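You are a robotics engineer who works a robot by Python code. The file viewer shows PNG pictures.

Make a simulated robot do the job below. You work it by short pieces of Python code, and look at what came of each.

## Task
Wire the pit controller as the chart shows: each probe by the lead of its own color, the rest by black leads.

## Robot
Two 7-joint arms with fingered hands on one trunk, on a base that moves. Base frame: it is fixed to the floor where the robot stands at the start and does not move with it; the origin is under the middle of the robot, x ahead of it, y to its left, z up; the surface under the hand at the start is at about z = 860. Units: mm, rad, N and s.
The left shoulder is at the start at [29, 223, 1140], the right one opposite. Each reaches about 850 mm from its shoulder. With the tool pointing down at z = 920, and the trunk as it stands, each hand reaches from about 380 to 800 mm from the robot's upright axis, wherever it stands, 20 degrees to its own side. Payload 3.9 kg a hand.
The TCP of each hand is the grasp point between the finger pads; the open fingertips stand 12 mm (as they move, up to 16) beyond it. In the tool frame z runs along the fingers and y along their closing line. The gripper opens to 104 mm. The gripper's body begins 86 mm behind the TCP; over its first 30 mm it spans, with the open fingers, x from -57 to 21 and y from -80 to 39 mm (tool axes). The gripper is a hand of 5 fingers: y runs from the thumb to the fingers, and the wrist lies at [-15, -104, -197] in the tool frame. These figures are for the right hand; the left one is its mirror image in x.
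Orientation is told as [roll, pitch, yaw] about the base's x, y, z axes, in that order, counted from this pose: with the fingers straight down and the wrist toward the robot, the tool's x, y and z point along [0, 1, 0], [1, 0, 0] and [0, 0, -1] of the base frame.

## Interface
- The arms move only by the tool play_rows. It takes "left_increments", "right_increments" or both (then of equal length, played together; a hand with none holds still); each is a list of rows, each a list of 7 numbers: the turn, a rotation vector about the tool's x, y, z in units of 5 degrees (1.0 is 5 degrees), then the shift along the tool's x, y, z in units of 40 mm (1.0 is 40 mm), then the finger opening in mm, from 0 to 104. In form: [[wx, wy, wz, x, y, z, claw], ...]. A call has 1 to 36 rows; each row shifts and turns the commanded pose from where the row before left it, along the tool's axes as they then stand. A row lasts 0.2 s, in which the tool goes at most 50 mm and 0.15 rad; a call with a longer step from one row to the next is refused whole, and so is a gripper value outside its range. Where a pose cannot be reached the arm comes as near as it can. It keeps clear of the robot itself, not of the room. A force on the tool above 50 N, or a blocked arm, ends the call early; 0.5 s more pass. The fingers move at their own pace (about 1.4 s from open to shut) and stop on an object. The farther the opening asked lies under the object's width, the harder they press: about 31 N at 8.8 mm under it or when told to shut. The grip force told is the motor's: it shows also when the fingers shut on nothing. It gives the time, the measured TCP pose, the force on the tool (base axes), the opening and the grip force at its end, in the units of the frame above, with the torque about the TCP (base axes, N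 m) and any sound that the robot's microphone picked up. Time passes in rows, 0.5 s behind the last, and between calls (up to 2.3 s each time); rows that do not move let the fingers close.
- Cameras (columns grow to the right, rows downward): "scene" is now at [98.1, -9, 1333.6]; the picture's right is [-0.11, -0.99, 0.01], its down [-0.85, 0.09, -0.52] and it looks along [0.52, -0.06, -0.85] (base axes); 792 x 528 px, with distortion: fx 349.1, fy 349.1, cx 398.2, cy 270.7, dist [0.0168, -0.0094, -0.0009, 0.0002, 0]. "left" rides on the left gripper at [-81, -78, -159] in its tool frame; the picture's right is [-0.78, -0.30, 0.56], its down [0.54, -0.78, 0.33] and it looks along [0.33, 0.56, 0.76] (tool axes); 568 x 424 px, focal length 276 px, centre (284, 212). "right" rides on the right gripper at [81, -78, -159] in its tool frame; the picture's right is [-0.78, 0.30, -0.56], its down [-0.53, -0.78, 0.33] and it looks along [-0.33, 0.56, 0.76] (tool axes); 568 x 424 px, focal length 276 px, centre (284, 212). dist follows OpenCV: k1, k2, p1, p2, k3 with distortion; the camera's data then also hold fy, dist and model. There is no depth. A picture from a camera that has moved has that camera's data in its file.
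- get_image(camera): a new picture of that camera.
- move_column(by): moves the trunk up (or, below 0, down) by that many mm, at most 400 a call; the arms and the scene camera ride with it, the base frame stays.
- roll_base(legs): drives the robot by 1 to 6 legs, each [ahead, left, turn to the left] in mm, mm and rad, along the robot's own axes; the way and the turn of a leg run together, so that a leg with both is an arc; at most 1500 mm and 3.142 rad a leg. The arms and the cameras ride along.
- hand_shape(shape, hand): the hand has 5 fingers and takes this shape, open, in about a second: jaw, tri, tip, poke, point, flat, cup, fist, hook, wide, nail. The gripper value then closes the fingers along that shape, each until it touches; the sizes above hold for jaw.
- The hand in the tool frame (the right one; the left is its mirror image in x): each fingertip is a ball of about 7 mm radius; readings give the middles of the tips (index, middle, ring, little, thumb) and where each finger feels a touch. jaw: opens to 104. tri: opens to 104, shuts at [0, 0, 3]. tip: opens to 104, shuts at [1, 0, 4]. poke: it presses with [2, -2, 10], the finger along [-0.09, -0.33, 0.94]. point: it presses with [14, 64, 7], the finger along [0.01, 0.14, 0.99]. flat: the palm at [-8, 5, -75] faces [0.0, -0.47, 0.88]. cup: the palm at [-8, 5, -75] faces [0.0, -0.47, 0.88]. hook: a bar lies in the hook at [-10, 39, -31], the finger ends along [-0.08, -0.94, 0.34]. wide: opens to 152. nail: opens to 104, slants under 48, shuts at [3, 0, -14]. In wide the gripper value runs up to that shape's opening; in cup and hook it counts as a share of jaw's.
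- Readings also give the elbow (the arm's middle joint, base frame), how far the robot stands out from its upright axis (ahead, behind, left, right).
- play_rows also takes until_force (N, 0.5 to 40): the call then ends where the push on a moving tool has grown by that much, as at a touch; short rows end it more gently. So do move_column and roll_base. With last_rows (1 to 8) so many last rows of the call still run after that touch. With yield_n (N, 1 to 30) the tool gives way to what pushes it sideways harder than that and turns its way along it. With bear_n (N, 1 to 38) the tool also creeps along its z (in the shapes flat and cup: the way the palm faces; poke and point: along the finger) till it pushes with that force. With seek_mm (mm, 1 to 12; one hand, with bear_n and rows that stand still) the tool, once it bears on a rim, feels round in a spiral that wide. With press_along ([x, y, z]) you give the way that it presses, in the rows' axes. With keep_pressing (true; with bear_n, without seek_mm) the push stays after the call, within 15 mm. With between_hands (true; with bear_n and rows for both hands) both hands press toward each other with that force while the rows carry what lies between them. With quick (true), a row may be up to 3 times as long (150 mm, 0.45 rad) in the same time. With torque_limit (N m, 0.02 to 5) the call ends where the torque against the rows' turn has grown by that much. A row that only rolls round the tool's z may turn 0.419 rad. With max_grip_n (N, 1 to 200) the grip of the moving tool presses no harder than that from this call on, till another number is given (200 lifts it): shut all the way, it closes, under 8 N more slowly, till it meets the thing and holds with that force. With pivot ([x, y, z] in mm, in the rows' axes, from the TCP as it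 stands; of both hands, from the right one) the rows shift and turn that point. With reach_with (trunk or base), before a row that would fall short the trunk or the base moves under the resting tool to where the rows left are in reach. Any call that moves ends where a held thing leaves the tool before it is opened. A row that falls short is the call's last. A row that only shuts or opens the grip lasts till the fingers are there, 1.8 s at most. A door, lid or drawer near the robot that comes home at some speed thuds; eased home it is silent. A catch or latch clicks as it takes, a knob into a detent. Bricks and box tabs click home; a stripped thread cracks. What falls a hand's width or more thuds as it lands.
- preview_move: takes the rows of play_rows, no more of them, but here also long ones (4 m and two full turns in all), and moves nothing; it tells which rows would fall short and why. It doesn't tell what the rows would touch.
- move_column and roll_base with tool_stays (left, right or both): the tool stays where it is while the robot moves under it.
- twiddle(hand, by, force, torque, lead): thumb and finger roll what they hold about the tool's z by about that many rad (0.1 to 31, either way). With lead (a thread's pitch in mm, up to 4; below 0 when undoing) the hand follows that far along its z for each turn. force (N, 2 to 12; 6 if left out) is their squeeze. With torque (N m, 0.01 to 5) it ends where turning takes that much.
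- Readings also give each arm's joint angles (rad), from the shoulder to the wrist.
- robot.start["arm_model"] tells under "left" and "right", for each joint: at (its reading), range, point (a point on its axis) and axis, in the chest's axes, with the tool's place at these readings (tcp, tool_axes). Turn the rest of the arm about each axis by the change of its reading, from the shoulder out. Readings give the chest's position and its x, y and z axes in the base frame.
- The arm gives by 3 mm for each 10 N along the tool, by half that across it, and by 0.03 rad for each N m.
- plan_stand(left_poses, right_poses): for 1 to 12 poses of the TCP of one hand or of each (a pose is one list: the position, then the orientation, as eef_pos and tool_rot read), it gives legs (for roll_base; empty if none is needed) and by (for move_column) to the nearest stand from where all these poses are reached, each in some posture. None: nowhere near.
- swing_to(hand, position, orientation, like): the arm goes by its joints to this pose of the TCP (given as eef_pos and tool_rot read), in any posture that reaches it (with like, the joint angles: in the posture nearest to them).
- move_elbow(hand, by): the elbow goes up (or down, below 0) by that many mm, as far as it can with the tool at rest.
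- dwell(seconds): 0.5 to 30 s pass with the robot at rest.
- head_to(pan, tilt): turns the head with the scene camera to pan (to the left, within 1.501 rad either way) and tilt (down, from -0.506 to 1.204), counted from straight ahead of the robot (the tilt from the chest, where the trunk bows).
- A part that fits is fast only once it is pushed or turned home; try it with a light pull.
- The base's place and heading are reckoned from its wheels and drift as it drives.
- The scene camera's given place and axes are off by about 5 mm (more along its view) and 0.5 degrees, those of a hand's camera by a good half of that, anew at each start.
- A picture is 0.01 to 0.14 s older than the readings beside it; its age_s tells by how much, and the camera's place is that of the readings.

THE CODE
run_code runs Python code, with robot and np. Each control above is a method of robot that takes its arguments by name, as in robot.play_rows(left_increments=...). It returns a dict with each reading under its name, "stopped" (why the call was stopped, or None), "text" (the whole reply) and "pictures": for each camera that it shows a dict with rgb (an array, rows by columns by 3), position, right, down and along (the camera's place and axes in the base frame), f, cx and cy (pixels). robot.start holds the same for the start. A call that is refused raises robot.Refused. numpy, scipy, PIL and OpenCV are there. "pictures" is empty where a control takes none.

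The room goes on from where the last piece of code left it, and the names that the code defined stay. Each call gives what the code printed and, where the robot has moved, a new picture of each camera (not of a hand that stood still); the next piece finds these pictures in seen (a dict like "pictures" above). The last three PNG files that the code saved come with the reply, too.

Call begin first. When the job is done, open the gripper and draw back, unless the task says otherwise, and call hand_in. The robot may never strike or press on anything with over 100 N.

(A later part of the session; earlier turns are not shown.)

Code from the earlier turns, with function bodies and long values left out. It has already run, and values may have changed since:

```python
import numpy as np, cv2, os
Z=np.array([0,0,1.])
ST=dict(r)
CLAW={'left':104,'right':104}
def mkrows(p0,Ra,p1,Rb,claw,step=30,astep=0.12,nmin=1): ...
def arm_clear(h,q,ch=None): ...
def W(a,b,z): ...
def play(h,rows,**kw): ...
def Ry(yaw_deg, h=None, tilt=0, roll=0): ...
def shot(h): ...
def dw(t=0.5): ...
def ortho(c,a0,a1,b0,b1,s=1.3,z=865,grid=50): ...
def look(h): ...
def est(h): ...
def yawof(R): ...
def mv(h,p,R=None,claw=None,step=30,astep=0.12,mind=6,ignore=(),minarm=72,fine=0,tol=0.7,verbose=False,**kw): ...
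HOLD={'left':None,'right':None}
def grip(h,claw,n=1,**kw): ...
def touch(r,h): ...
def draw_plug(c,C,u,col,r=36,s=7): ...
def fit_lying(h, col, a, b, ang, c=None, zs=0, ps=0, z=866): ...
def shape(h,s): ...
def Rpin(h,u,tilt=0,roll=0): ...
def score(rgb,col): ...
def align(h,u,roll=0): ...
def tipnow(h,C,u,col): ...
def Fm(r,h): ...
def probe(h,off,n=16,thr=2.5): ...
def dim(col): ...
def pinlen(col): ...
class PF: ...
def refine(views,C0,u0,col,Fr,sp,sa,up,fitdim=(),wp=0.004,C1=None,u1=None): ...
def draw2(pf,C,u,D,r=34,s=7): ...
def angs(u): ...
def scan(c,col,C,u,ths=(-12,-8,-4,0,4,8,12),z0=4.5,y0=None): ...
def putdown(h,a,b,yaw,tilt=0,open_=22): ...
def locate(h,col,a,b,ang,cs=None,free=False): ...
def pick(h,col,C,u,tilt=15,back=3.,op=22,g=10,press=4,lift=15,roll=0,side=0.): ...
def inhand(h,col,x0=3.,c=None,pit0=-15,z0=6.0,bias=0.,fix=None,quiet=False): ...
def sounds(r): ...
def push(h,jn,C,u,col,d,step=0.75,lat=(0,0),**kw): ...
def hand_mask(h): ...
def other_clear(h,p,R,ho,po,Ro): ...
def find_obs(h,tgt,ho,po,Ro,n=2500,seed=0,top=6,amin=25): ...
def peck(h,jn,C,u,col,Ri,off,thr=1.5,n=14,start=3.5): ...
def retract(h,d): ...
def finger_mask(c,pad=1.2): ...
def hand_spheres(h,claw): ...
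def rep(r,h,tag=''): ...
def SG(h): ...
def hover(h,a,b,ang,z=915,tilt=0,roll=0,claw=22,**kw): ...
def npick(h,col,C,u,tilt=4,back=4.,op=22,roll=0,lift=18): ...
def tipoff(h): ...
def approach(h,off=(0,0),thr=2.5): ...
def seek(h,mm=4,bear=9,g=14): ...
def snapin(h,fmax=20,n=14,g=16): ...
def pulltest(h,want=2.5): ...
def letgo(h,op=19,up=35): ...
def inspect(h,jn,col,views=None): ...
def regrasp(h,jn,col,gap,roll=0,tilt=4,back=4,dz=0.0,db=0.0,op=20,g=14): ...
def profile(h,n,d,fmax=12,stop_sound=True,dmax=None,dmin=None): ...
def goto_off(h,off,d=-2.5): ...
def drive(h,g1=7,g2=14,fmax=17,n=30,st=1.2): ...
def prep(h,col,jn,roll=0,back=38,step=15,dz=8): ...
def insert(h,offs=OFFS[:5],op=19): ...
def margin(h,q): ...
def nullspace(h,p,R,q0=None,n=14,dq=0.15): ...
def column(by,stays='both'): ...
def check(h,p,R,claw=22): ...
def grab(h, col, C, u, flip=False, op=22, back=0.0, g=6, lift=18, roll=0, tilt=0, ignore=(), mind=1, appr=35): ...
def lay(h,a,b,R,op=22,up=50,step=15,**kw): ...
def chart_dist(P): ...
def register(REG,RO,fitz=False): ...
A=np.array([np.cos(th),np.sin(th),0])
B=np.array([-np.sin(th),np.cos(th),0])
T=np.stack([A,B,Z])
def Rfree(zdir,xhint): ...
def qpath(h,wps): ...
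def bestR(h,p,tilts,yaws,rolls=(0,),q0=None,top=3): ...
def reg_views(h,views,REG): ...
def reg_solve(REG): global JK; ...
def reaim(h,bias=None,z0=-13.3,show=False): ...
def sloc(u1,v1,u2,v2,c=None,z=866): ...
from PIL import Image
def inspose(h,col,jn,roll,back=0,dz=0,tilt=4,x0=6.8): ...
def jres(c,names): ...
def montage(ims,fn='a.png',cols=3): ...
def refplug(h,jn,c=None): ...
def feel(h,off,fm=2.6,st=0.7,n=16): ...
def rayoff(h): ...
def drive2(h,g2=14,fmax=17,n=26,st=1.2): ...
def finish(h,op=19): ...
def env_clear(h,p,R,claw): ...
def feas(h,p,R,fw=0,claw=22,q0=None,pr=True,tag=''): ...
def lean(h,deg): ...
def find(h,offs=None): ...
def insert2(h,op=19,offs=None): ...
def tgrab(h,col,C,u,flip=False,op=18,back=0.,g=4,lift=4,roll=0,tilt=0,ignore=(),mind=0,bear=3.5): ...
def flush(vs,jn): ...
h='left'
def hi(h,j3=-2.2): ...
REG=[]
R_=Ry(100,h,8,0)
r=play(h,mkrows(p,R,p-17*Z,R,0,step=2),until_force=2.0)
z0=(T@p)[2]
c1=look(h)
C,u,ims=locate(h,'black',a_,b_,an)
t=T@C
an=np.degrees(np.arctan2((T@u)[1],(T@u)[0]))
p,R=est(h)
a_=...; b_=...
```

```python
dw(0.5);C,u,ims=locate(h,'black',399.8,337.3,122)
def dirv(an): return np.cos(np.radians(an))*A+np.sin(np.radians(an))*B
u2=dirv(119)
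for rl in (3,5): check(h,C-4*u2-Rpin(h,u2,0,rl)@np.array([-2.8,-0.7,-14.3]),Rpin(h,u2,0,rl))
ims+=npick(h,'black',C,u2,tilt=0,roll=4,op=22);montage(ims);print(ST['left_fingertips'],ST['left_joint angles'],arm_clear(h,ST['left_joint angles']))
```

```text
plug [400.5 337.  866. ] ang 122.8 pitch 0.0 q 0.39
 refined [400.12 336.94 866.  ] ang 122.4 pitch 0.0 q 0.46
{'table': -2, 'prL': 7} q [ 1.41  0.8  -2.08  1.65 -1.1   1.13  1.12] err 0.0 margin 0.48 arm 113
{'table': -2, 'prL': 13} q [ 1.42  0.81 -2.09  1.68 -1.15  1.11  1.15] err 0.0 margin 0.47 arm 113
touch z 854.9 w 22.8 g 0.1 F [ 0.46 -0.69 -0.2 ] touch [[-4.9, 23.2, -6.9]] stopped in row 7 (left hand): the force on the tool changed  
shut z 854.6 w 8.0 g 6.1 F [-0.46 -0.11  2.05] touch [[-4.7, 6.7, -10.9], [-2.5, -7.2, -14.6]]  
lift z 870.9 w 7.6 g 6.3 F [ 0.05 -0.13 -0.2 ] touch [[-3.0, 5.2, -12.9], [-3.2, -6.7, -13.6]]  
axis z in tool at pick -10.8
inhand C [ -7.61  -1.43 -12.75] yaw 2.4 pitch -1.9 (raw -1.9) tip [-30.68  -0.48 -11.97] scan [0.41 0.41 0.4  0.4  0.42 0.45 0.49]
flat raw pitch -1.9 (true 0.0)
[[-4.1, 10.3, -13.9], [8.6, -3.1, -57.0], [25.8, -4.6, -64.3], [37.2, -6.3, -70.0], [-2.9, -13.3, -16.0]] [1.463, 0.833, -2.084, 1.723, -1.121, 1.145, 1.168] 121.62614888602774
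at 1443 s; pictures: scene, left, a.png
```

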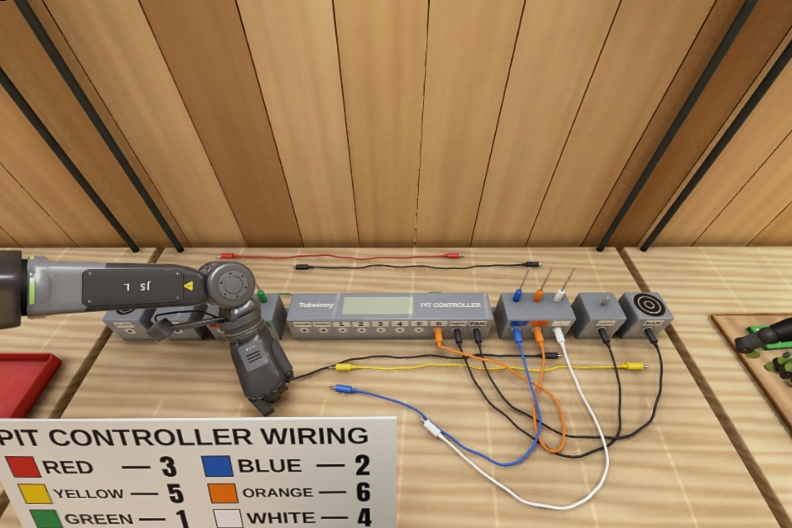

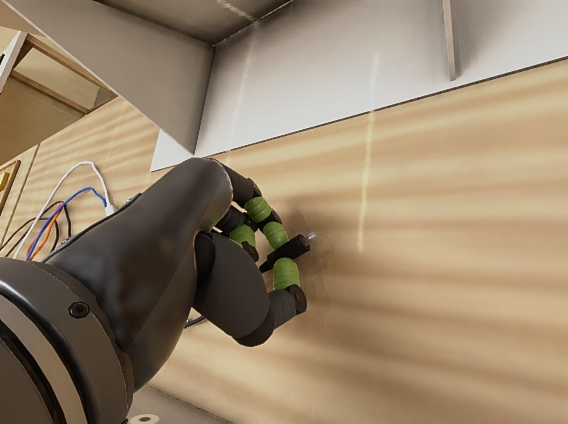

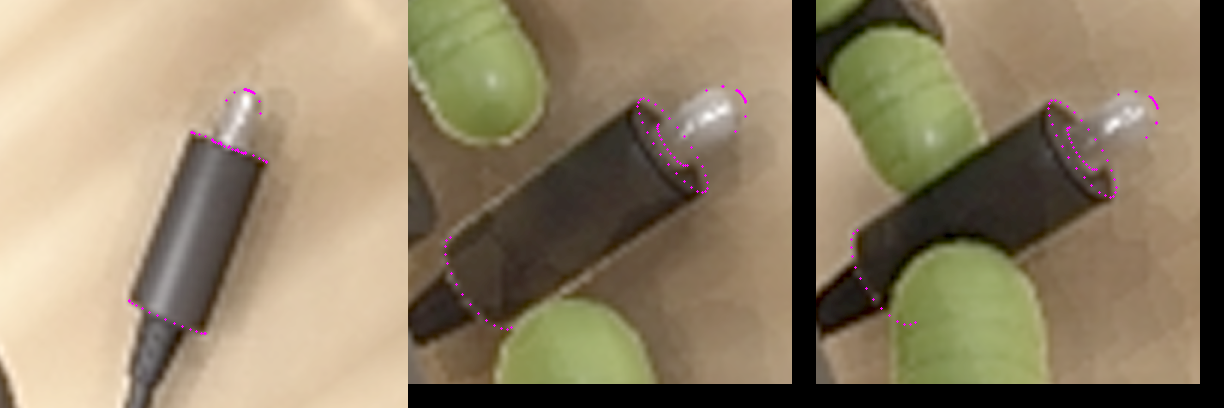

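```python
wps=[(W(420,385,905),Ry(185,h,0,20)),(W(450,560,905),Ry(180,h,0,15)),(W(452,635,890),Ry(180,h,2,2))]
qpath(h,wps)
for P_,R_1 in wps: r=mv(h,P_,R_1,step=20);rep(r,h,'drag');hi(h)
lay(h,452,635,Ry(180,h,2,2),up=60,mind=1);dw(0.5);print(ST['left_joint angles'],arm_clear(h,ST['left_joint angles']))
```

```text
[420. 385. 905.] [ 1.62  0.96 -2.16  1.95 -1.47  1.2   1.  ] e 0.0 margin 0.40 arm 124 wrist [ 452.  373. 1126.] elbow [ 303.  588. 1279.] {'table': 17, 'prL': 20}
[450. 560. 905.] [ 1.65  1.15 -2.19  1.54 -1.37  1.38  0.33] e 0.0 margin 0.38 arm 120 wrist [ 500.  545. 1123.] elbow [ 252.  622. 1279.] {'boxL': 29}
[452. 635. 890.] [ 1.51  0.98 -2.21  1.06 -1.25  1.58  0.01] e 0.0 margin 0.36 arm 133 wrist [ 550.  613. 1090.] elbow [ 297.  592. 1256.] {'table': 37, 'boxL': 12}
drag z 902.6 w 7.6 g 6.3 F [-0.04  0.41  0.4 ] touch [[-3.5, 4.6, -12.8], [-3.0, -7.1, -14.3]]  
drag z 903.8 w 7.7 g 5.9 F [-0.28 -0.1  -0.2 ] touch [[-2.6, 3.9, -12.6], [-3.4, -8.3, -12.9]]  
drag z 889.5 w 7.7 g 6.1 F [-0.87 -0.84 -1.1 ] touch [[-2.4, 4.4, -11.5], [-3.6, -7.8, -12.8]]  
[1.532, 1.03, -2.11, 1.121, -1.326, 1.663, 0.052] 139.03271426020052
at 1456 s; pictures: scene, left
```

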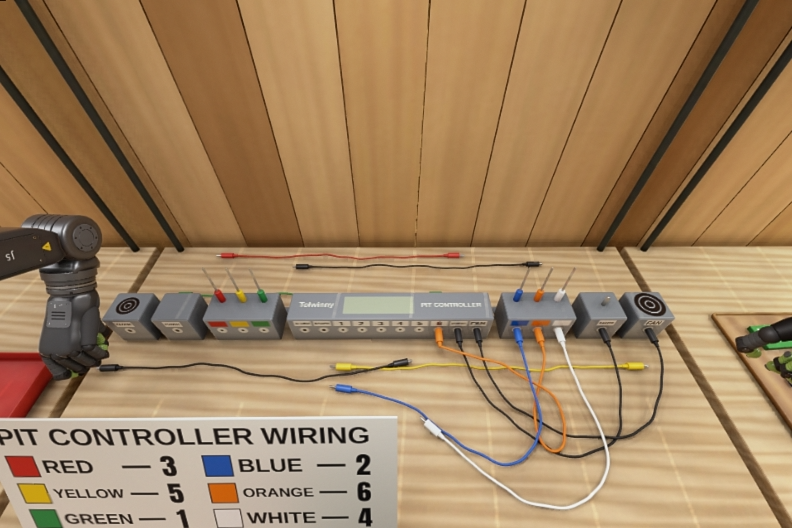

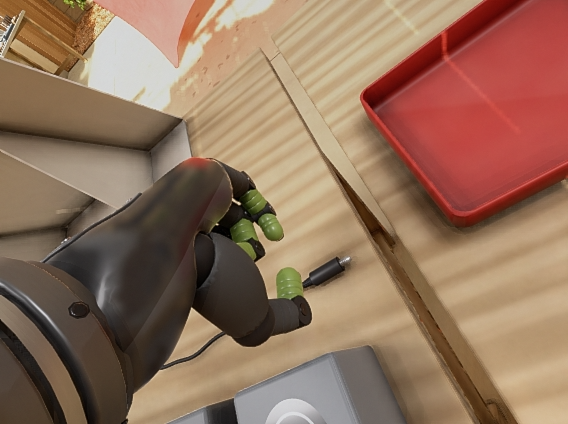

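```python
C,u,ims=locate(h,'black',452,640,90)
wps=[(W(455,620,950),Ry(180,h,4,10)),(W(480,540,1130),Ry(180,h,4,40)),(W(510,380,1300),Ry(180,h,4,65)),(W(540,200,1400),Ry(180,h,4,80)),(W(510,350,1270),Ry(180,h,4,65)),(W(505,500,1100),Ry(180,h,4,40)),(W(480,600,960),Ry(180,h,4,18)),(W(452,635,890),Ry(180,h,2,2))]
qpath(h,wps)
```

```text
plug [456.53 640.2  866.  ] ang 92.6 pitch 0.0 q 0.37
 refined [456.48 640.19 866.  ] ang 92.1 pitch 0.0 q 0.48
[455. 620. 950.] [ 1.66  1.16 -2.09  1.38 -1.42  1.63  0.21] e 0.0 margin 0.35 arm 143 wrist [ 524.  590. 1161.] elbow [ 247.  625. 1280.] {'boxL': 21}
[ 480.  540. 1130.] [ 2.03  1.4  -1.85  1.95 -1.52  1.69  0.55] e 0.0 margin 0.31 arm 162 wrist [ 433.  510. 1347.] elbow [ 169.  652. 1304.] {}
[ 510.  380. 1300.] [ 2.25  1.06 -1.64  2.12 -1.47  1.66  1.03] e 0.0 margin 0.31 arm 218 wrist [ 375.  353. 1477.] elbow [ 239.  608. 1387.] {}
[ 540.  200. 1400.] [ 2.34  0.5  -1.58  1.88 -1.56  1.62  1.34] e 0.0 margin 0.36 arm 232 wrist [ 364.  175. 1536.] elbow [ 311.  469. 1485.] {}
[ 510.  350. 1270.] [ 2.21  1.   -1.68  2.18 -1.52  1.6   1.16] e 0.0 margin 0.33 arm 229 wrist [ 375.  323. 1447.] elbow [ 257.  596. 1391.] {}
[ 505.  500. 1100.] [ 1.96  1.28 -1.9   1.94 -1.54  1.58  0.66] e 0.0 margin 0.34 arm 196 wrist [ 458.  470. 1317.] elbow [ 208.  640. 1313.] {}
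[480. 600. 960.] [ 1.69  1.18 -2.05  1.47 -1.46  1.55  0.28] e 0.0 margin 0.44 arm 154 wrist [ 518.  570. 1178.] elbow [ 241.  628. 1284.] {}
[452. 635. 890.] [ 1.46  1.   -2.1   1.06 -1.32  1.62  0.03] e 0.0 margin 0.39 arm 128 wrist [ 550.  613. 1090.] elbow [ 290.  597. 1246.] {'table': 37, 'boxL': 12}
at 1456 s; pictures: none, as the robot has not moved
```

```python
ims=npick(h,'black',C,u,tilt=4,roll=2,op=22)
for P_,R_1 in wps[:3]+[(W(500,200,1385),Ry(180,h,4,78)),(W(497,150,1430),Ry(180,h,4,82))]: r=mv(h,P_,R_1,step=20,mind=3);rep(r,h,'up')
dw(2.0);c=look(h);s=shot('scene');Image.fromarray(s['rgb'][250:450,250:500]).resize((1000,800),Image.LANCZOS).save('s.png')
```

```text
touch z 854.5 w 22.2 g 0.1 F [ 0.57 -0.12 -0.3 ] touch [[-2.1, 19.6, -6.9]] stopped in row 8 (left hand): the force on the tool changed  
shut z 853.6 w 7.6 g 6.2 F [-0.48  0.14  2.09] touch [[-3.4, 5.7, -13.1], [-2.9, -7.3, -15.3]]  
lift z 868.2 w 7.3 g 6.0 F [-0.07 -0.05 -0.84] touch [[-4.0, 4.8, -13.1], [-1.3, -6.5, -15.1]]  
axis z in tool at pick -11.8
inhand C [ -6.94  -1.55 -12.68] yaw -1.0 pitch -3.3 (raw -3.3) tip [-30.    -1.96 -11.35] scan [0.47 0.44 0.41 0.4  0.42 0.48 0.58]
flat raw pitch -3.0 (true -4.0)
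up z 953.2 w 7.3 g 5.9 F [-0.1   0.28  0.1 ] touch [[-3.6, 5.2, -14.1], [-1.3, -6.7, -15.2]]  
up z 1128.1 w 7.3 g 6.2 F [-0.4  -0.36 -1.6 ] touch [[-3.5, 5.3, -13.2], [-1.5, -6.6, -13.9]]  
up z 1299.7 w 7.3 g 6.0 F [ 0.58 -0.43  0.6 ] touch [[-2.5, 5.2, -13.8], [-2.1, -7.5, -14.4]]  
up z 1384.2 w 7.3 g 5.9 F [0.38 0.13 0.6 ] touch [[-2.7, 5.1, -13.3], [-3.6, -7.5, -13.8]]  
up z 1430.5 w 7.2 g 6.0 F [-0.77  0.37  0.5 ] touch [[-2.6, 3.7, -12.3], [-3.5, -8.2, -13.4]]
at 1480 s; pictures: scene, left, s.png
```

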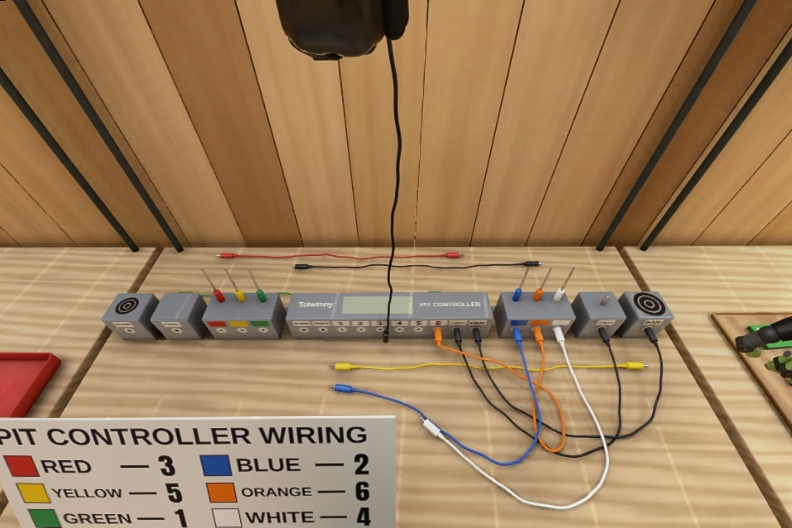

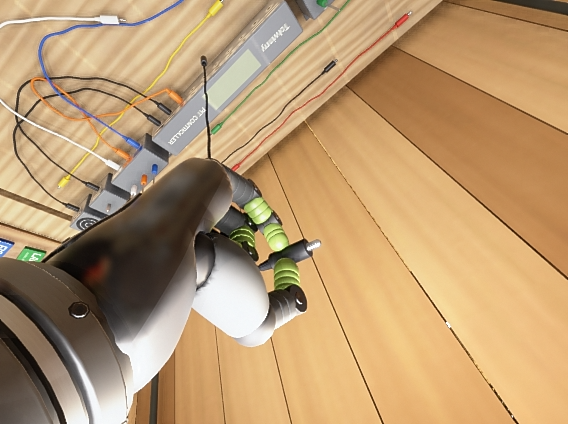

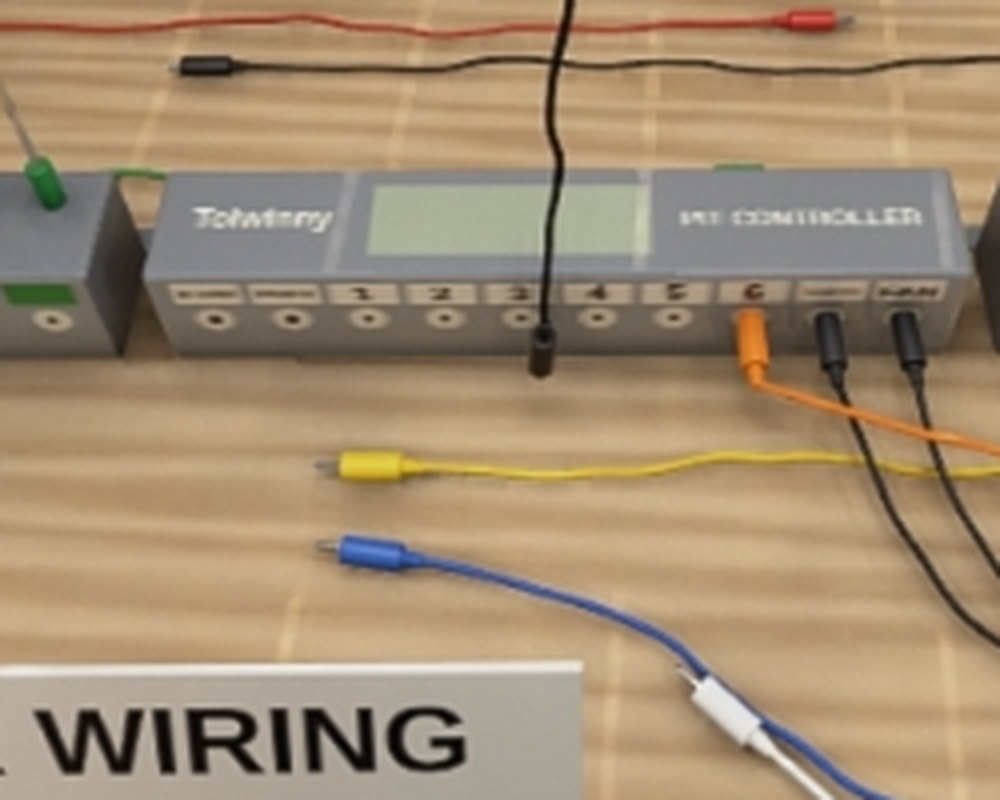

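```python
wps=[(W(503,215,1397),Ry(180,h,4,78)),(W(510,345,1285),Ry(180,h,4,65)),(W(512,495,1135),Ry(180,h,4,45)),(W(508,590,1035),Ry(180,h,4,32)),(W(475,640,940),Ry(180,h,4,15)),(W(452,638,890),Ry(180,h,2,2))]
for P_,R_1 in wps: r=mv(h,P_,R_1,step=14,mind=3)
lay(h,452,638,Ry(180,h,2,2),up=60,mind=1);dw(0.5);print(ST['left_joint angles'],arm_clear(h,ST['left_joint angles']))
```

```text
[1.489, 1.058, -2.004, 1.121, -1.375, 1.707, 0.052] 134.3642749063603
at 1505 s; pictures: scene, left
```

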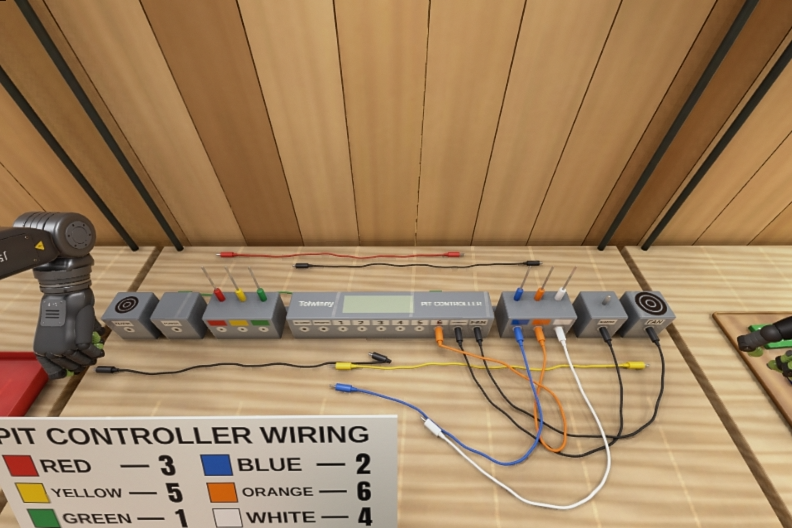

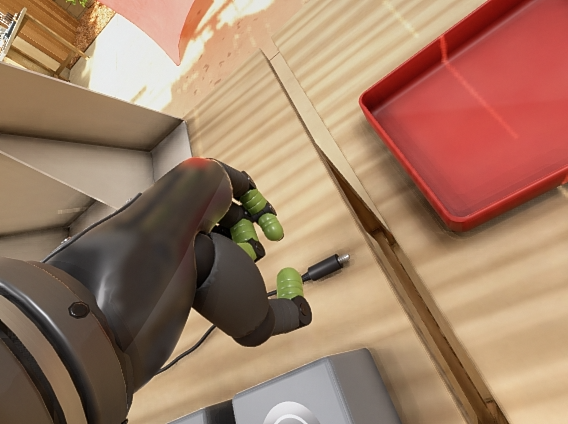

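```python
mv(h,W(420,560,985),Ry(180,h,0,15));shape(h,'tip');grip(h,0,2,max_grip_n=5)
mv(h,W(420,330,985),Ry(150,h,0,15));mv(h,W(420,215,950),Ry(130,h,0,5));hi(h);dw(0.5);c=look(h)
Image.fromarray(ortho(c,330,530,60,400,3,863,20)).save('a.png')
```

```text
at 1517 s; pictures: scene, left, a.png
```

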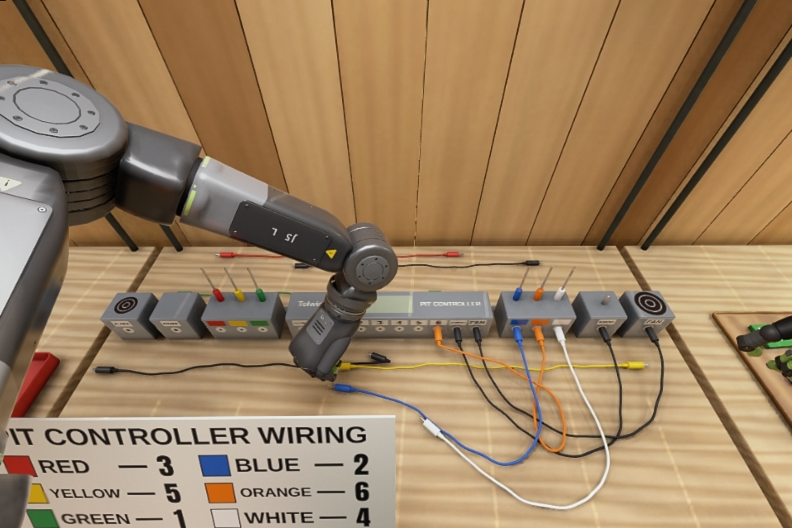

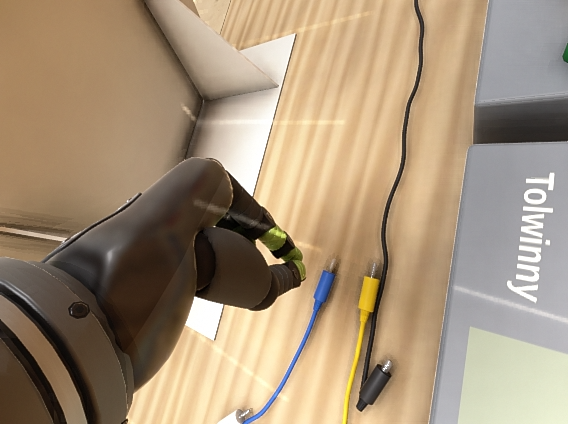

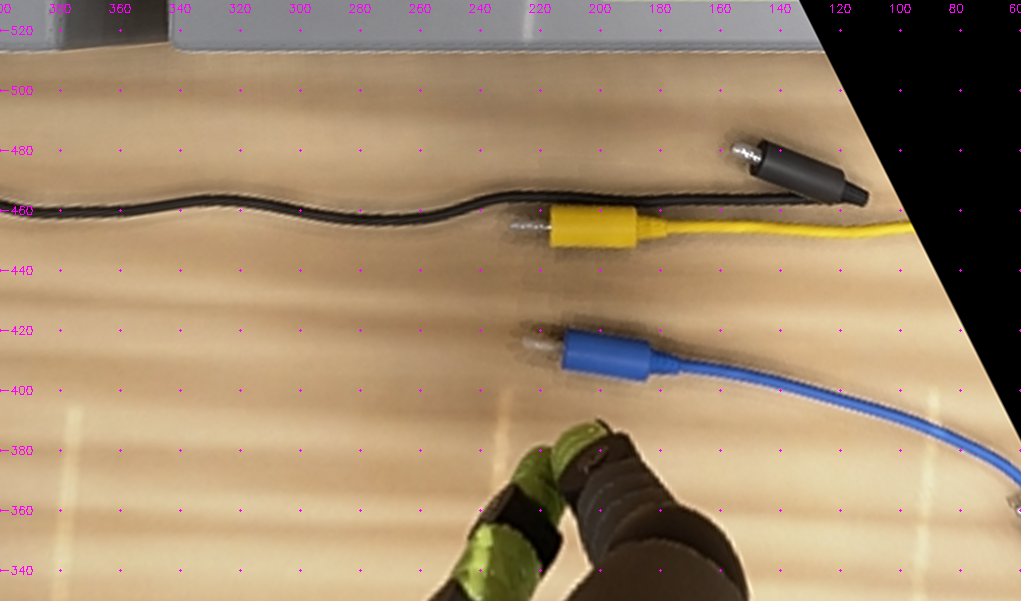

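```python
def rake(h,pts,R_,appr=30):
    a_,b_=pts[0];mv(h,W(a_,b_,886+appr),R_,mind=2);mv(h,W(a_,b_,886),R_,mind=1,fine=1,step=10)
    p,R=est(h);r=play(h,mkrows(p,R,p-17*Z,R,CLAW[h],step=2),until_force=2.0);p,R=est(h);z0=(T@p)[2];print('touch z %.1f'%z0)
    for a_,b_ in pts: mv(h,W(a_,b_,z0+1.2),R_,step=8,ignore=('table',),mind=0)
    rep(dw(0.5),h,'raked');return z0
R_=Ry(100,h,8,0)
z0=rake(h,[(440,250),(492,250)],R_)
p,R=est(h);mv(h,p-8*A+40*Z,R,mind=0);mv(h,W(420,215,950),Ry(130,h,0,5));dw(0.5);c=look(h)
Image.fromarray(ortho(c,330,530,60,400,3,863,20)).save('a.png')
```

```text
touch z 871.6
raked z 872.8 w 0.0 g 5.0 F [-0.23 -0.11  1.07] touch []
at 1529 s; pictures: scene, a.png
```

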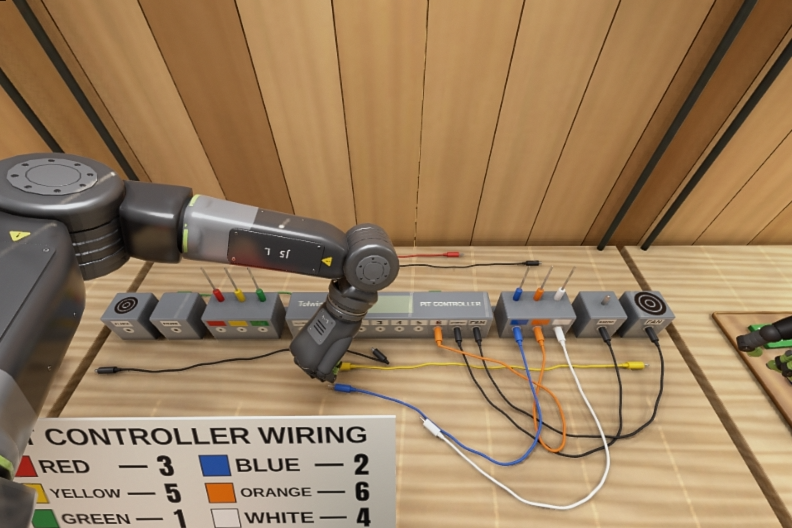

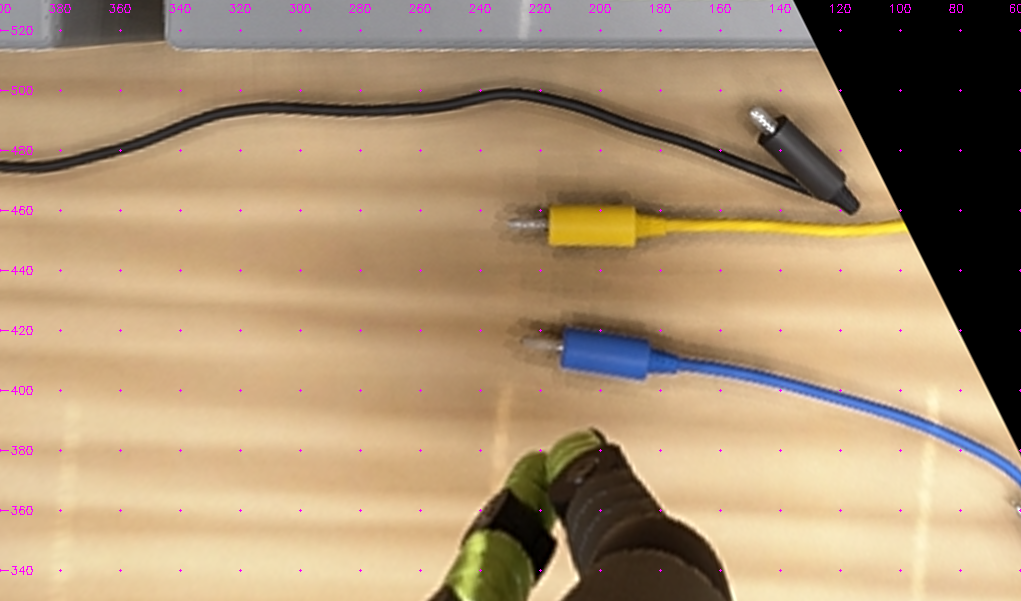

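```python
grip(h,18,2,max_grip_n=5)
feas(h,W(362,345,873),Ry(188,h,0),0,18,tag='blue park')
hover(h,412,198,84,z=935,claw=18);dw(0.5)
C,u,ims=locate(h,'blue',412,198,84);Cy,uy,ims2=locate(h,'yellow',455,203,90)
r=tgrab(h,'blue',C,u,back=2)
print(ST['left_fingertips'])
```

```text
blue park margin 0.27 arm 133 [ 1.6   0.75 -2.3   1.8  -1.08  1.2   0.9 ] {}
plug [413.65 197.55 866.  ] ang 81.2 pitch 0.0 q 0.65
 refined [413.62 197.87 866.  ] ang 81.3 pitch 0.0 q 0.47
plug [456.36 201.73 866.  ] ang 89.4 pitch 0.0 q 0.44
 refined [455.86 202.26 866.  ] ang 89.0 pitch 0.0 q 0.39
touch z 872.1 w 17.1 g 0.0 F [-0.22 -0.29 -0.3 ] touch [] stopped in row 8 (left hand): the force on the tool changed  
shut z 872.0 w 7.4 g 4.1 F [0.03 0.35 4.31] touch [[-1.6, 9.3, 7.5], [-0.2, -6.9, 3.4]]  
lift z 874.2 w 6.2 g 4.0 F [0.5  0.39 0.  ] touch [[-0.8, 5.8, 3.9], [0.6, -6.5, 4.1]]  
[[-1.3, 10.6, 3.8], [7.8, -3.4, -54.6], [24.8, -5.8, -62.6], [36.6, -6.2, -68.7], [0.3, -11.8, 3.0]]
at 1542 s; pictures: scene, left
```

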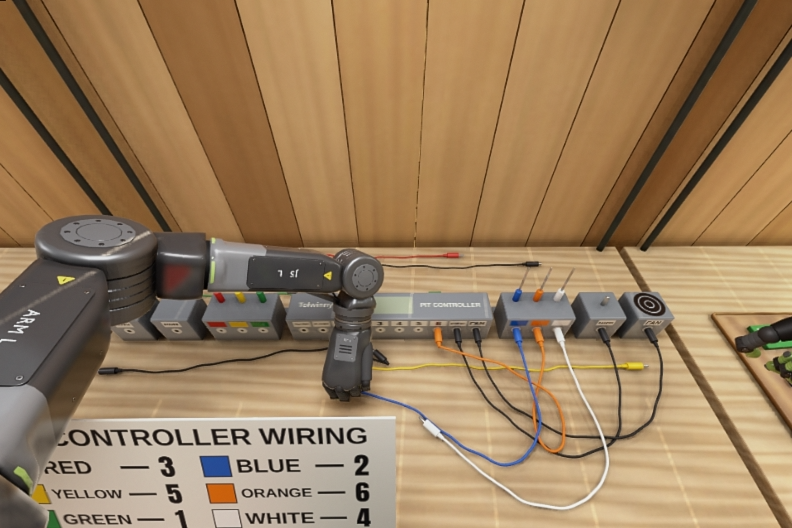

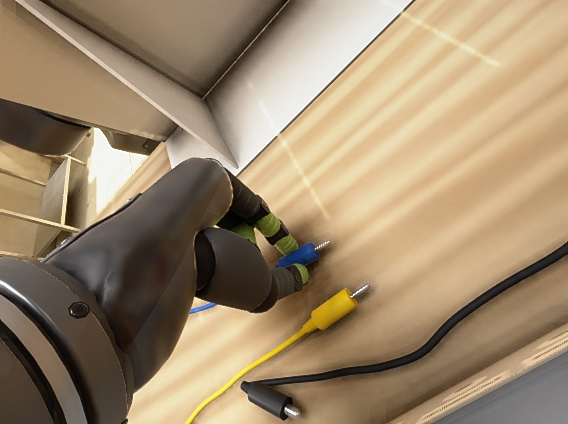

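```python
for a_,b_,yw in [(402,270,178),(388,315,182),(370,342,185)]:
    mv(h,W(a_,b_,876),Ry(yw,h,0),step=8,ignore=('table',));r=dw(0.5);rep(r,h,'slide')
    if np.linalg.norm(Fm(r,h)[:2])>1.5: break
s=shot('scene');Image.fromarray(s['rgb'][290:528,200:680]).resize((1440,714),Image.LANCZOS).save('s.png')
```

```text
slide z 876.2 w 6.2 g 4.2 F [ 0.33 -0.24  0.07] touch [[-0.4, 6.2, 4.2], [0.1, -5.9, 3.8]]  
slide z 877.2 w 6.1 g 4.5 F [0.01 0.15 0.03] touch [[-0.8, 6.1, 4.0], [-1.3, -6.1, 3.7]]  
slide z 877.0 w 4.8 g 3.6 F [-0.23  0.14 -0.16] touch [[-1.4, 5.0, 5.2], [-0.2, -6.0, 4.3]]
at 1549 s; pictures: scene, left, s.png
```

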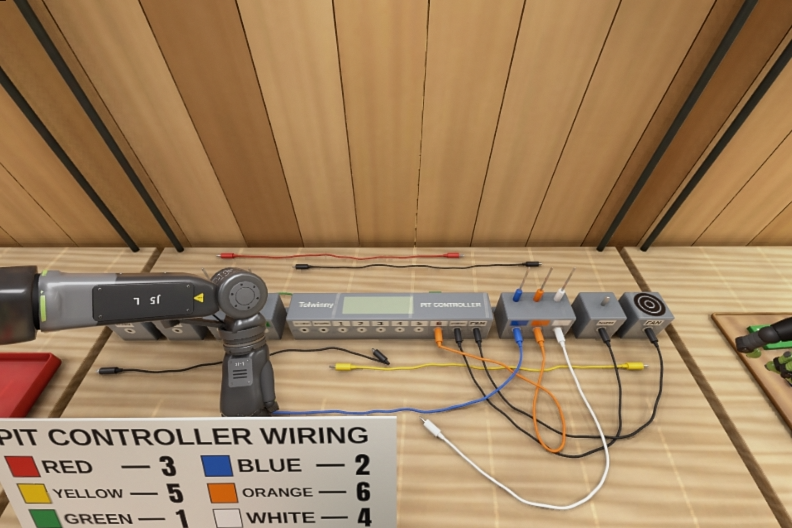

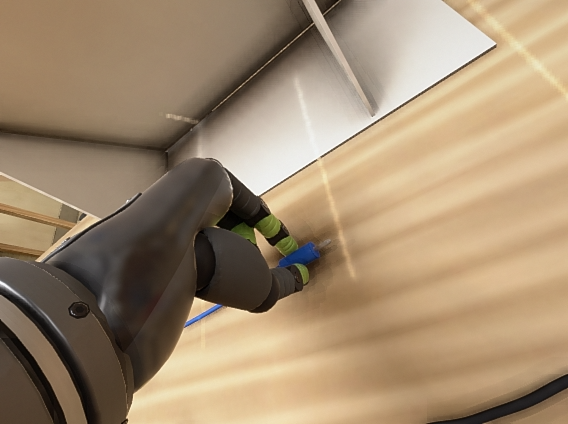

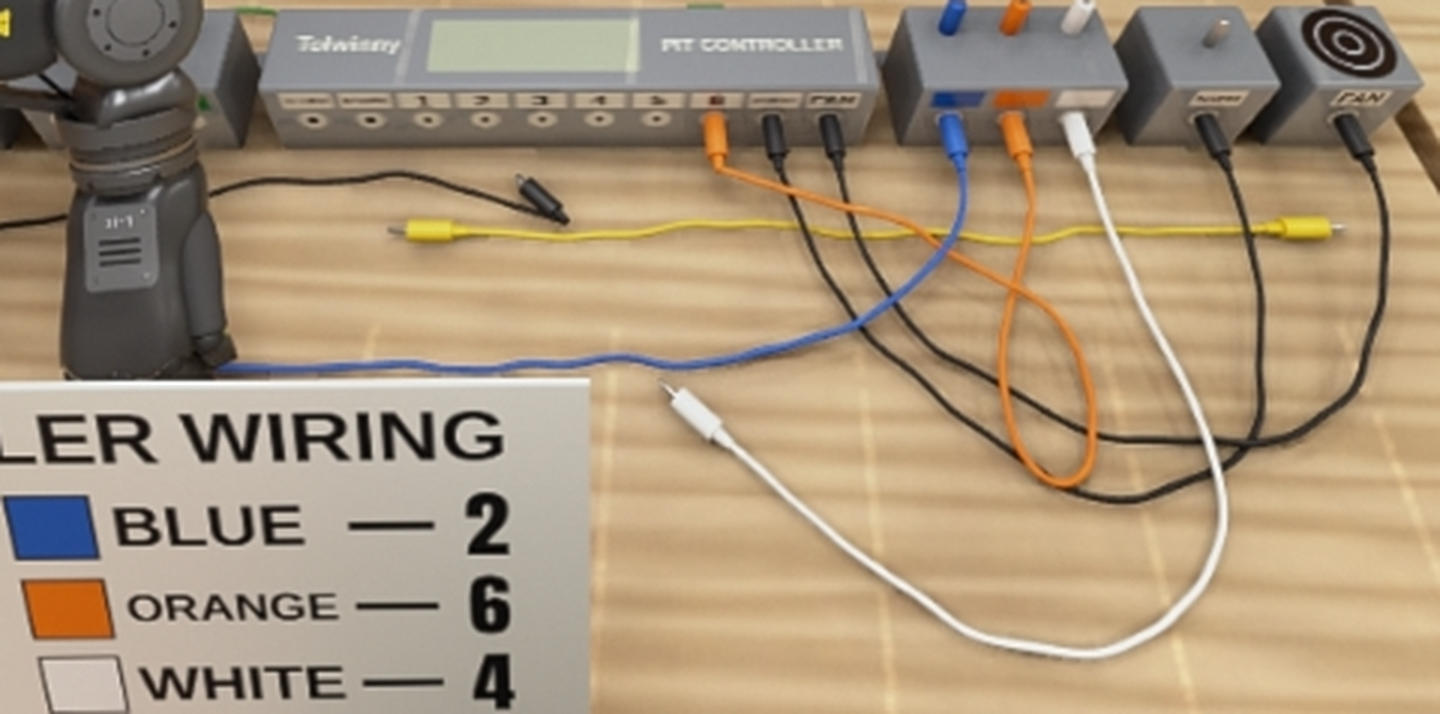

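```python
mv(h,W(368,360,876),Ry(185,h,0),step=6,ignore=('table',));r=dw(0.5);rep(r,h,'slide')
def tdrop(h,up=55,op=20):
    p,R=est(h);r=play(h,mkrows(p,R,p-7*Z,R,0,step=2),until_force=1.5);grip(h,op,2);HOLD[h]=None
    p,R=est(h);mv(h,p+up*Z,R,mind=1)
tdrop(h);dw(0.5);Cb,ub,_=locate(h,'blue',368,362,95);LBLUE=(Cb,ub)
mv(h,W(430,230,940),Ry(175,h,0,5),claw=18)
r=tgrab(h,'yellow',Cy,uy,back=2,roll=2)
mv(h,W(436,255,876),Ry(176,h,0,2),step=8,ignore=('table',));rep(dw(0.5),h,'slide');tdrop(h)
shape(h,'nail');grip(h,22,2);hover(h,436,257,86,z=925);dw(0.5)
C,u,ims=locate(h,'yellow',436,257,86);montage(ims)
```

```text
slide z 876.2 w 4.8 g 3.7 F [-0.15 -0.33  0.09] touch [[-1.1, 6.3, 4.6], [0.0, -6.4, 3.9]]  
plug [368.65 356.57 866.  ] ang 94.2 pitch 0.0 q 0.65
 refined [368.74 356.71 866.  ] ang 94.6 pitch 0.0 q 0.66
touch z 873.0 w 20.1 g 0.1 F [-0.25 -0.19 -0.2 ] touch [] stopped in row 8 (left hand): the force on the tool changed  
shut z 873.4 w 9.6 g 3.8 F [-0.6   0.22  2.62] touch [[-2.1, 9.2, 5.6], [-0.6, -5.6, 3.7]]  
lift z 874.6 w 9.6 g 4.0 F [0.  0.  0.1] touch [[-1.3, 6.5, 4.4], [-0.3, -5.7, 5.0]]  
slide z 875.6 w 10.1 g 3.7 F [-0.11 -0.17 -0.5 ] touch [[-1.3, 6.3, 4.3], [-1.1, -6.5, 4.9]]  
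plug [434.42 257.53 866.  ] ang 87.6 pitch 0.0 q 0.41
 refined [433.93 258.57 866.  ] ang 87.3 pitch 0.0 q 0.41
at 1577 s; pictures: scene, left, a.png
```

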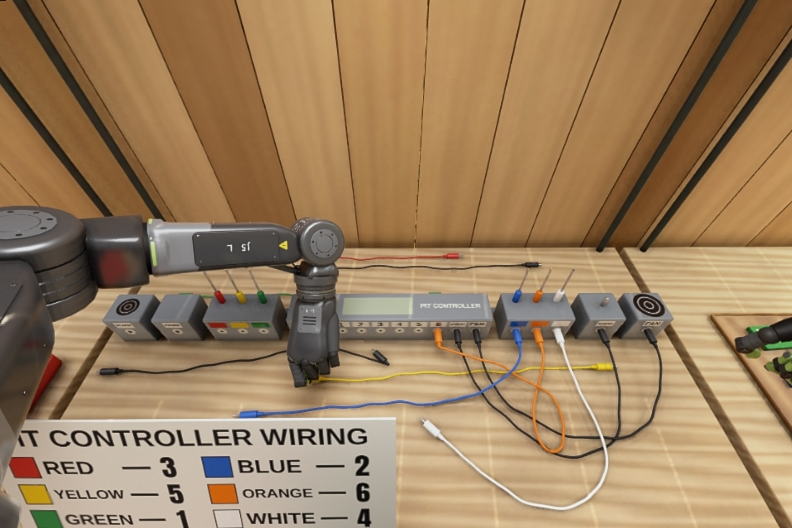

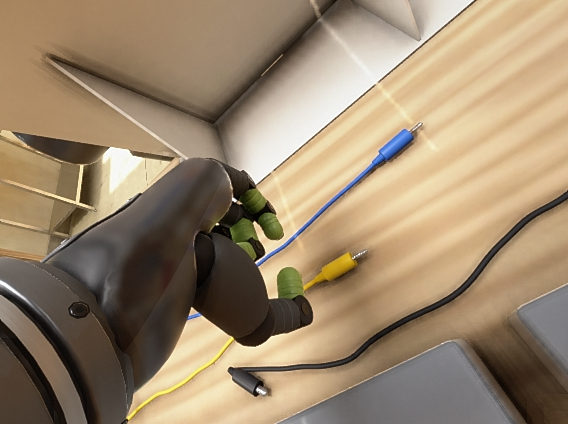

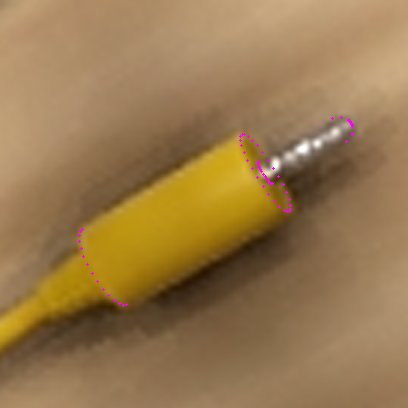

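```python
ims=npick(h,'yellow',C,u,tilt=7,roll=1,op=20)
for a_,b_,z_,rl in [(432,300,895,14),(430,380,900,20),(430,460,900,20),(430,540,900,15),(430,600,900,10),(430,642,900,8)]:
    r=mv(h,W(a_,b_,z_),Ry(180,h,7,rl),step=15,mind=3);r=dw(0.5);rep(r,h,'pull')
    if np.linalg.norm(Fm(r,h))>2: break
montage(ims)
```

```text
touch z 854.0 w 19.8 g 0.0 F [-0.14 -0.79 -0.4 ] touch [] stopped in row 7 (left hand): the force on the tool changed  
shut z 852.0 w 8.4 g 5.9 F [0.01 0.35 3.21] touch [[-3.8, 6.1, -12.2], [-3.0, -6.7, -15.2]]  
lift z 869.6 w 7.8 g 6.4 F [ 0.51  0.18 -0.23] touch [[-2.9, 5.3, -14.0], [-3.7, -6.9, -14.2]]  
axis z in tool at pick -11.4
inhand C [ -8.06  -0.62 -12.52] yaw -0.2 pitch -6.5 (raw -6.5) tip [-35.38  -0.7   -9.42] scan [0.69 0.67 0.63 0.61 0.62 0.66 0.71]
flat raw pitch -8.3 (true -7.0)
pull z 893.6 w 7.8 g 5.9 F [ 0.07  0.3  -0.18] touch [[-3.8, 4.3, -14.2], [-3.4, -6.8, -14.1]]  
pull z 899.3 w 7.8 g 6.1 F [-0.19  0.18 -0.46] touch [[-2.6, 5.0, -14.2], [-2.6, -7.6, -14.2]]  
pull z 898.9 w 7.8 g 6.3 F [ 0.06 -0.11  0.25] touch [[-2.9, 4.9, -13.0], [-3.1, -7.0, -14.4]]  
pull z 899.4 w 8.4 g 6.1 F [ 0.22 -0.01 -0.11] touch [[-3.8, 4.6, -14.9], [-2.9, -6.8, -14.8]]  
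pull z 898.6 w 7.4 g 6.1 F [ 0.08  0.13 -0.27] touch [[-4.4, 5.3, -14.4], [-3.4, -7.5, -15.4]]  
pull z 899.3 w 7.4 g 5.6 F [ 0.66 -0.05 -0.28] touch [[-4.2, 4.9, -13.9], [-3.0, -7.3, -15.1]]
at 1599 s; pictures: scene, left, a.png
```

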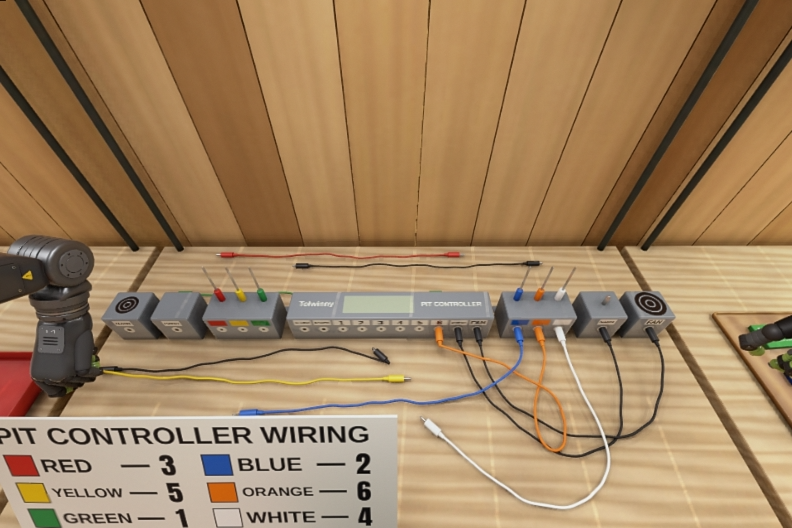

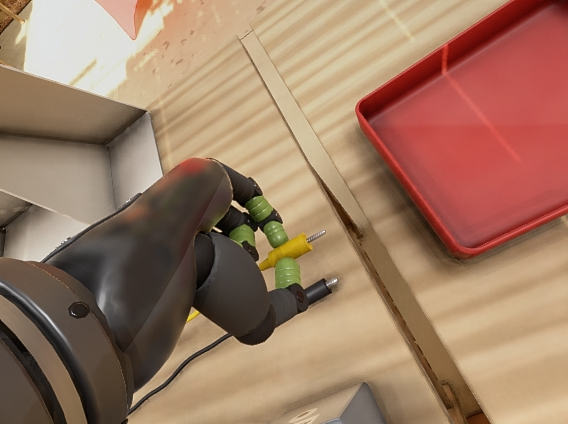

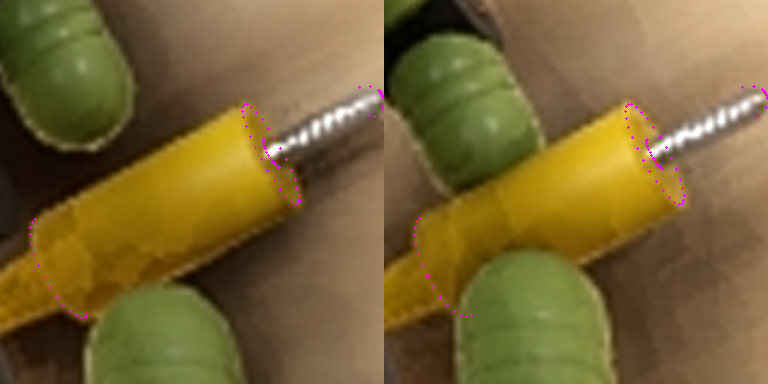

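```python
mv('left',W(436,612,905),Ry(180,'left',7,8),step=10)
h='right';print(T@est(h)[0],ST['right_joint angles'])
wps=[(W(400,-200,1020),Ry(-140,h,0,10)),(W(415,30,975),Ry(-180,h,0,0))]
qpath(h,wps)
for P_,R_1 in wps: mv(h,P_,R_1,claw=22)
dw(0.5);c=look(h);Image.fromarray(ortho(c,330,530,-60,200,3,863,20)).save('a.png')
```

```text
[ 376.78 -398.49 1031.04] [2.021, 1.651, -2.065, 1.972, -1.833, 1.747, -0.84]
[ 400. -200. 1020.] [ 1.85  1.   -2.06  2.07 -1.41  1.73  0.31] e 0.0 margin 0.23 arm 308 wrist [ 443. -144. 1232.] elbow [ 274. -381. 1318.] {}
[415.  30. 975.] [ 1.6   0.36 -1.93  1.6  -0.95  1.49  1.08] e 0.0 margin 0.32 arm 217 wrist [ 519.   45. 1172.] elbow [ 402. -214. 1276.] {}
at 1606 s; pictures: scene, right, left, a.png
```

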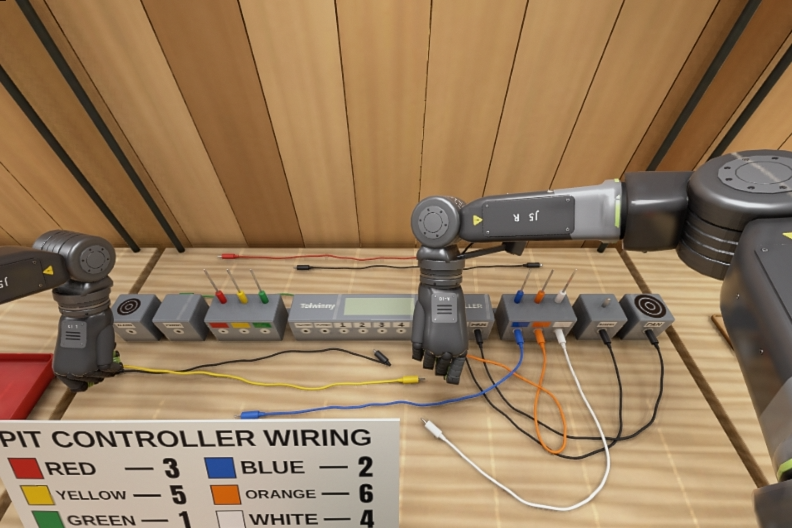

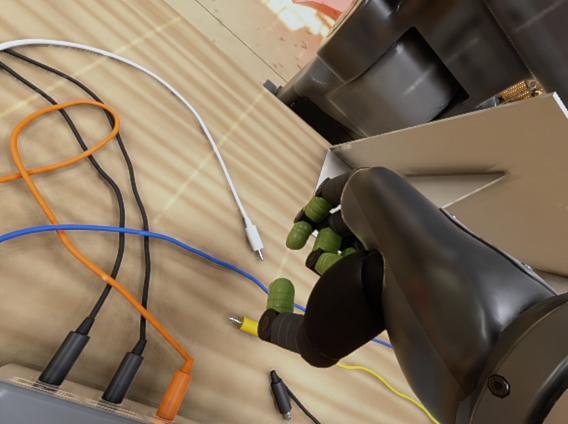

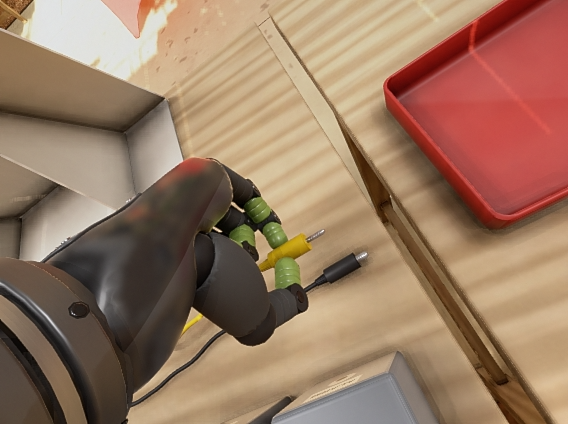

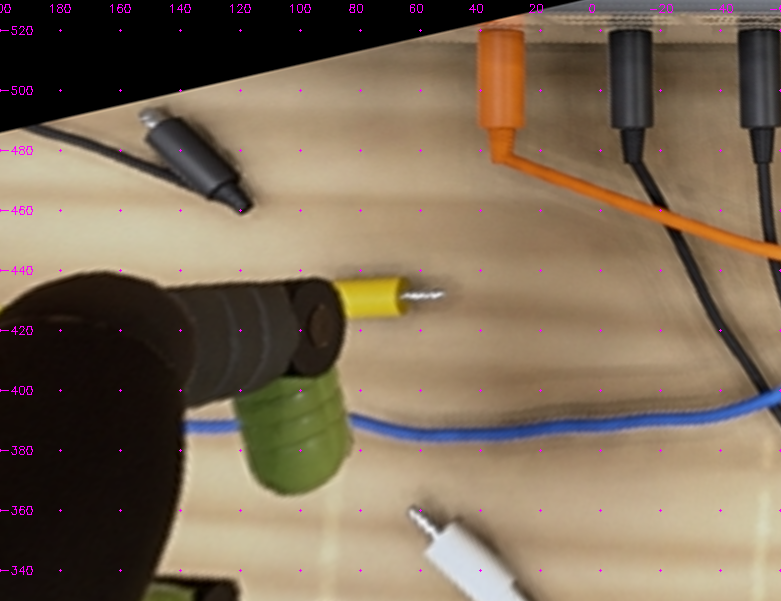

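```python
hover(h,430.5,79,-90,z=925);dw(0.5)
C,u,ims=locate(h,'yellow',430.5,79,-90)
ims+=npick(h,'yellow',C,u,tilt=6,op=18)
wps=[(W(425,75,915),Ry(-180,h,6)),(W(435,70,920),Ry(-130,h,6,-5)),(W(440,58,915),Ry(-90,h,6,-14))]
qpath(h,wps);montage(ims)
```

```text
plug [432.38  79.72 866.  ] ang -87.6 pitch 0.0 q 0.55
 refined [432.02  78.68 866.  ] ang -87.0 pitch 0.0 q 0.33
touch z 853.0 w 17.0 g 0.0 F [0.  0.  0.8] touch [[2.4, 15.4, -6.2]] stopped in row 8 (right hand): the force on the tool changed 
shut z 851.4 w 9.1 g 6.1 F [-0.38  0.13  2.3 ] touch [[3.8, 7.1, -11.7], [3.3, -7.3, -14.5]]  
lift z 870.0 w 6.8 g 5.9 F [-0.16 -0.24 -0.22] touch [[2.7, 5.3, -13.5], [3.6, -6.9, -15.3]]  
axis z in tool at pick -12.8
inhand C [  7.5   -1.62 -12.61] yaw -1.8 pitch -4.8 (raw -4.8) tip [ 34.89  -2.5  -10.3 ] scan [0.65 0.6  0.55 0.52 0.53 0.56 0.62]
flat raw pitch -7.6 (true -6.0)
[425.  75. 915.] [ 1.47  0.14 -1.97  1.35 -1.01  1.5   1.11] e 0.0 margin 0.47 arm 218 wrist [ 529.  111. 1110.] elbow [ 417. -141. 1236.] {'table': 18, 'ctrl': 29}
[435.  70. 920.] [ 1.51 -0.07 -2.07  1.33 -1.24  1.77  0.51] e 0.0 margin 0.24 arm 177 wrist [ 486.  185. 1105.] elbow [ 417.  -73. 1248.] {}
[440.  58. 915.] [ 1.56 -0.2  -2.23  1.5  -1.51  1.81  0.15] e 0.0 margin 0.19 arm 118 wrist [ 408.  207. 1079.] elbow [ 412.  -34. 1262.] {}
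at 1617 s; pictures: scene, right, a.png
```

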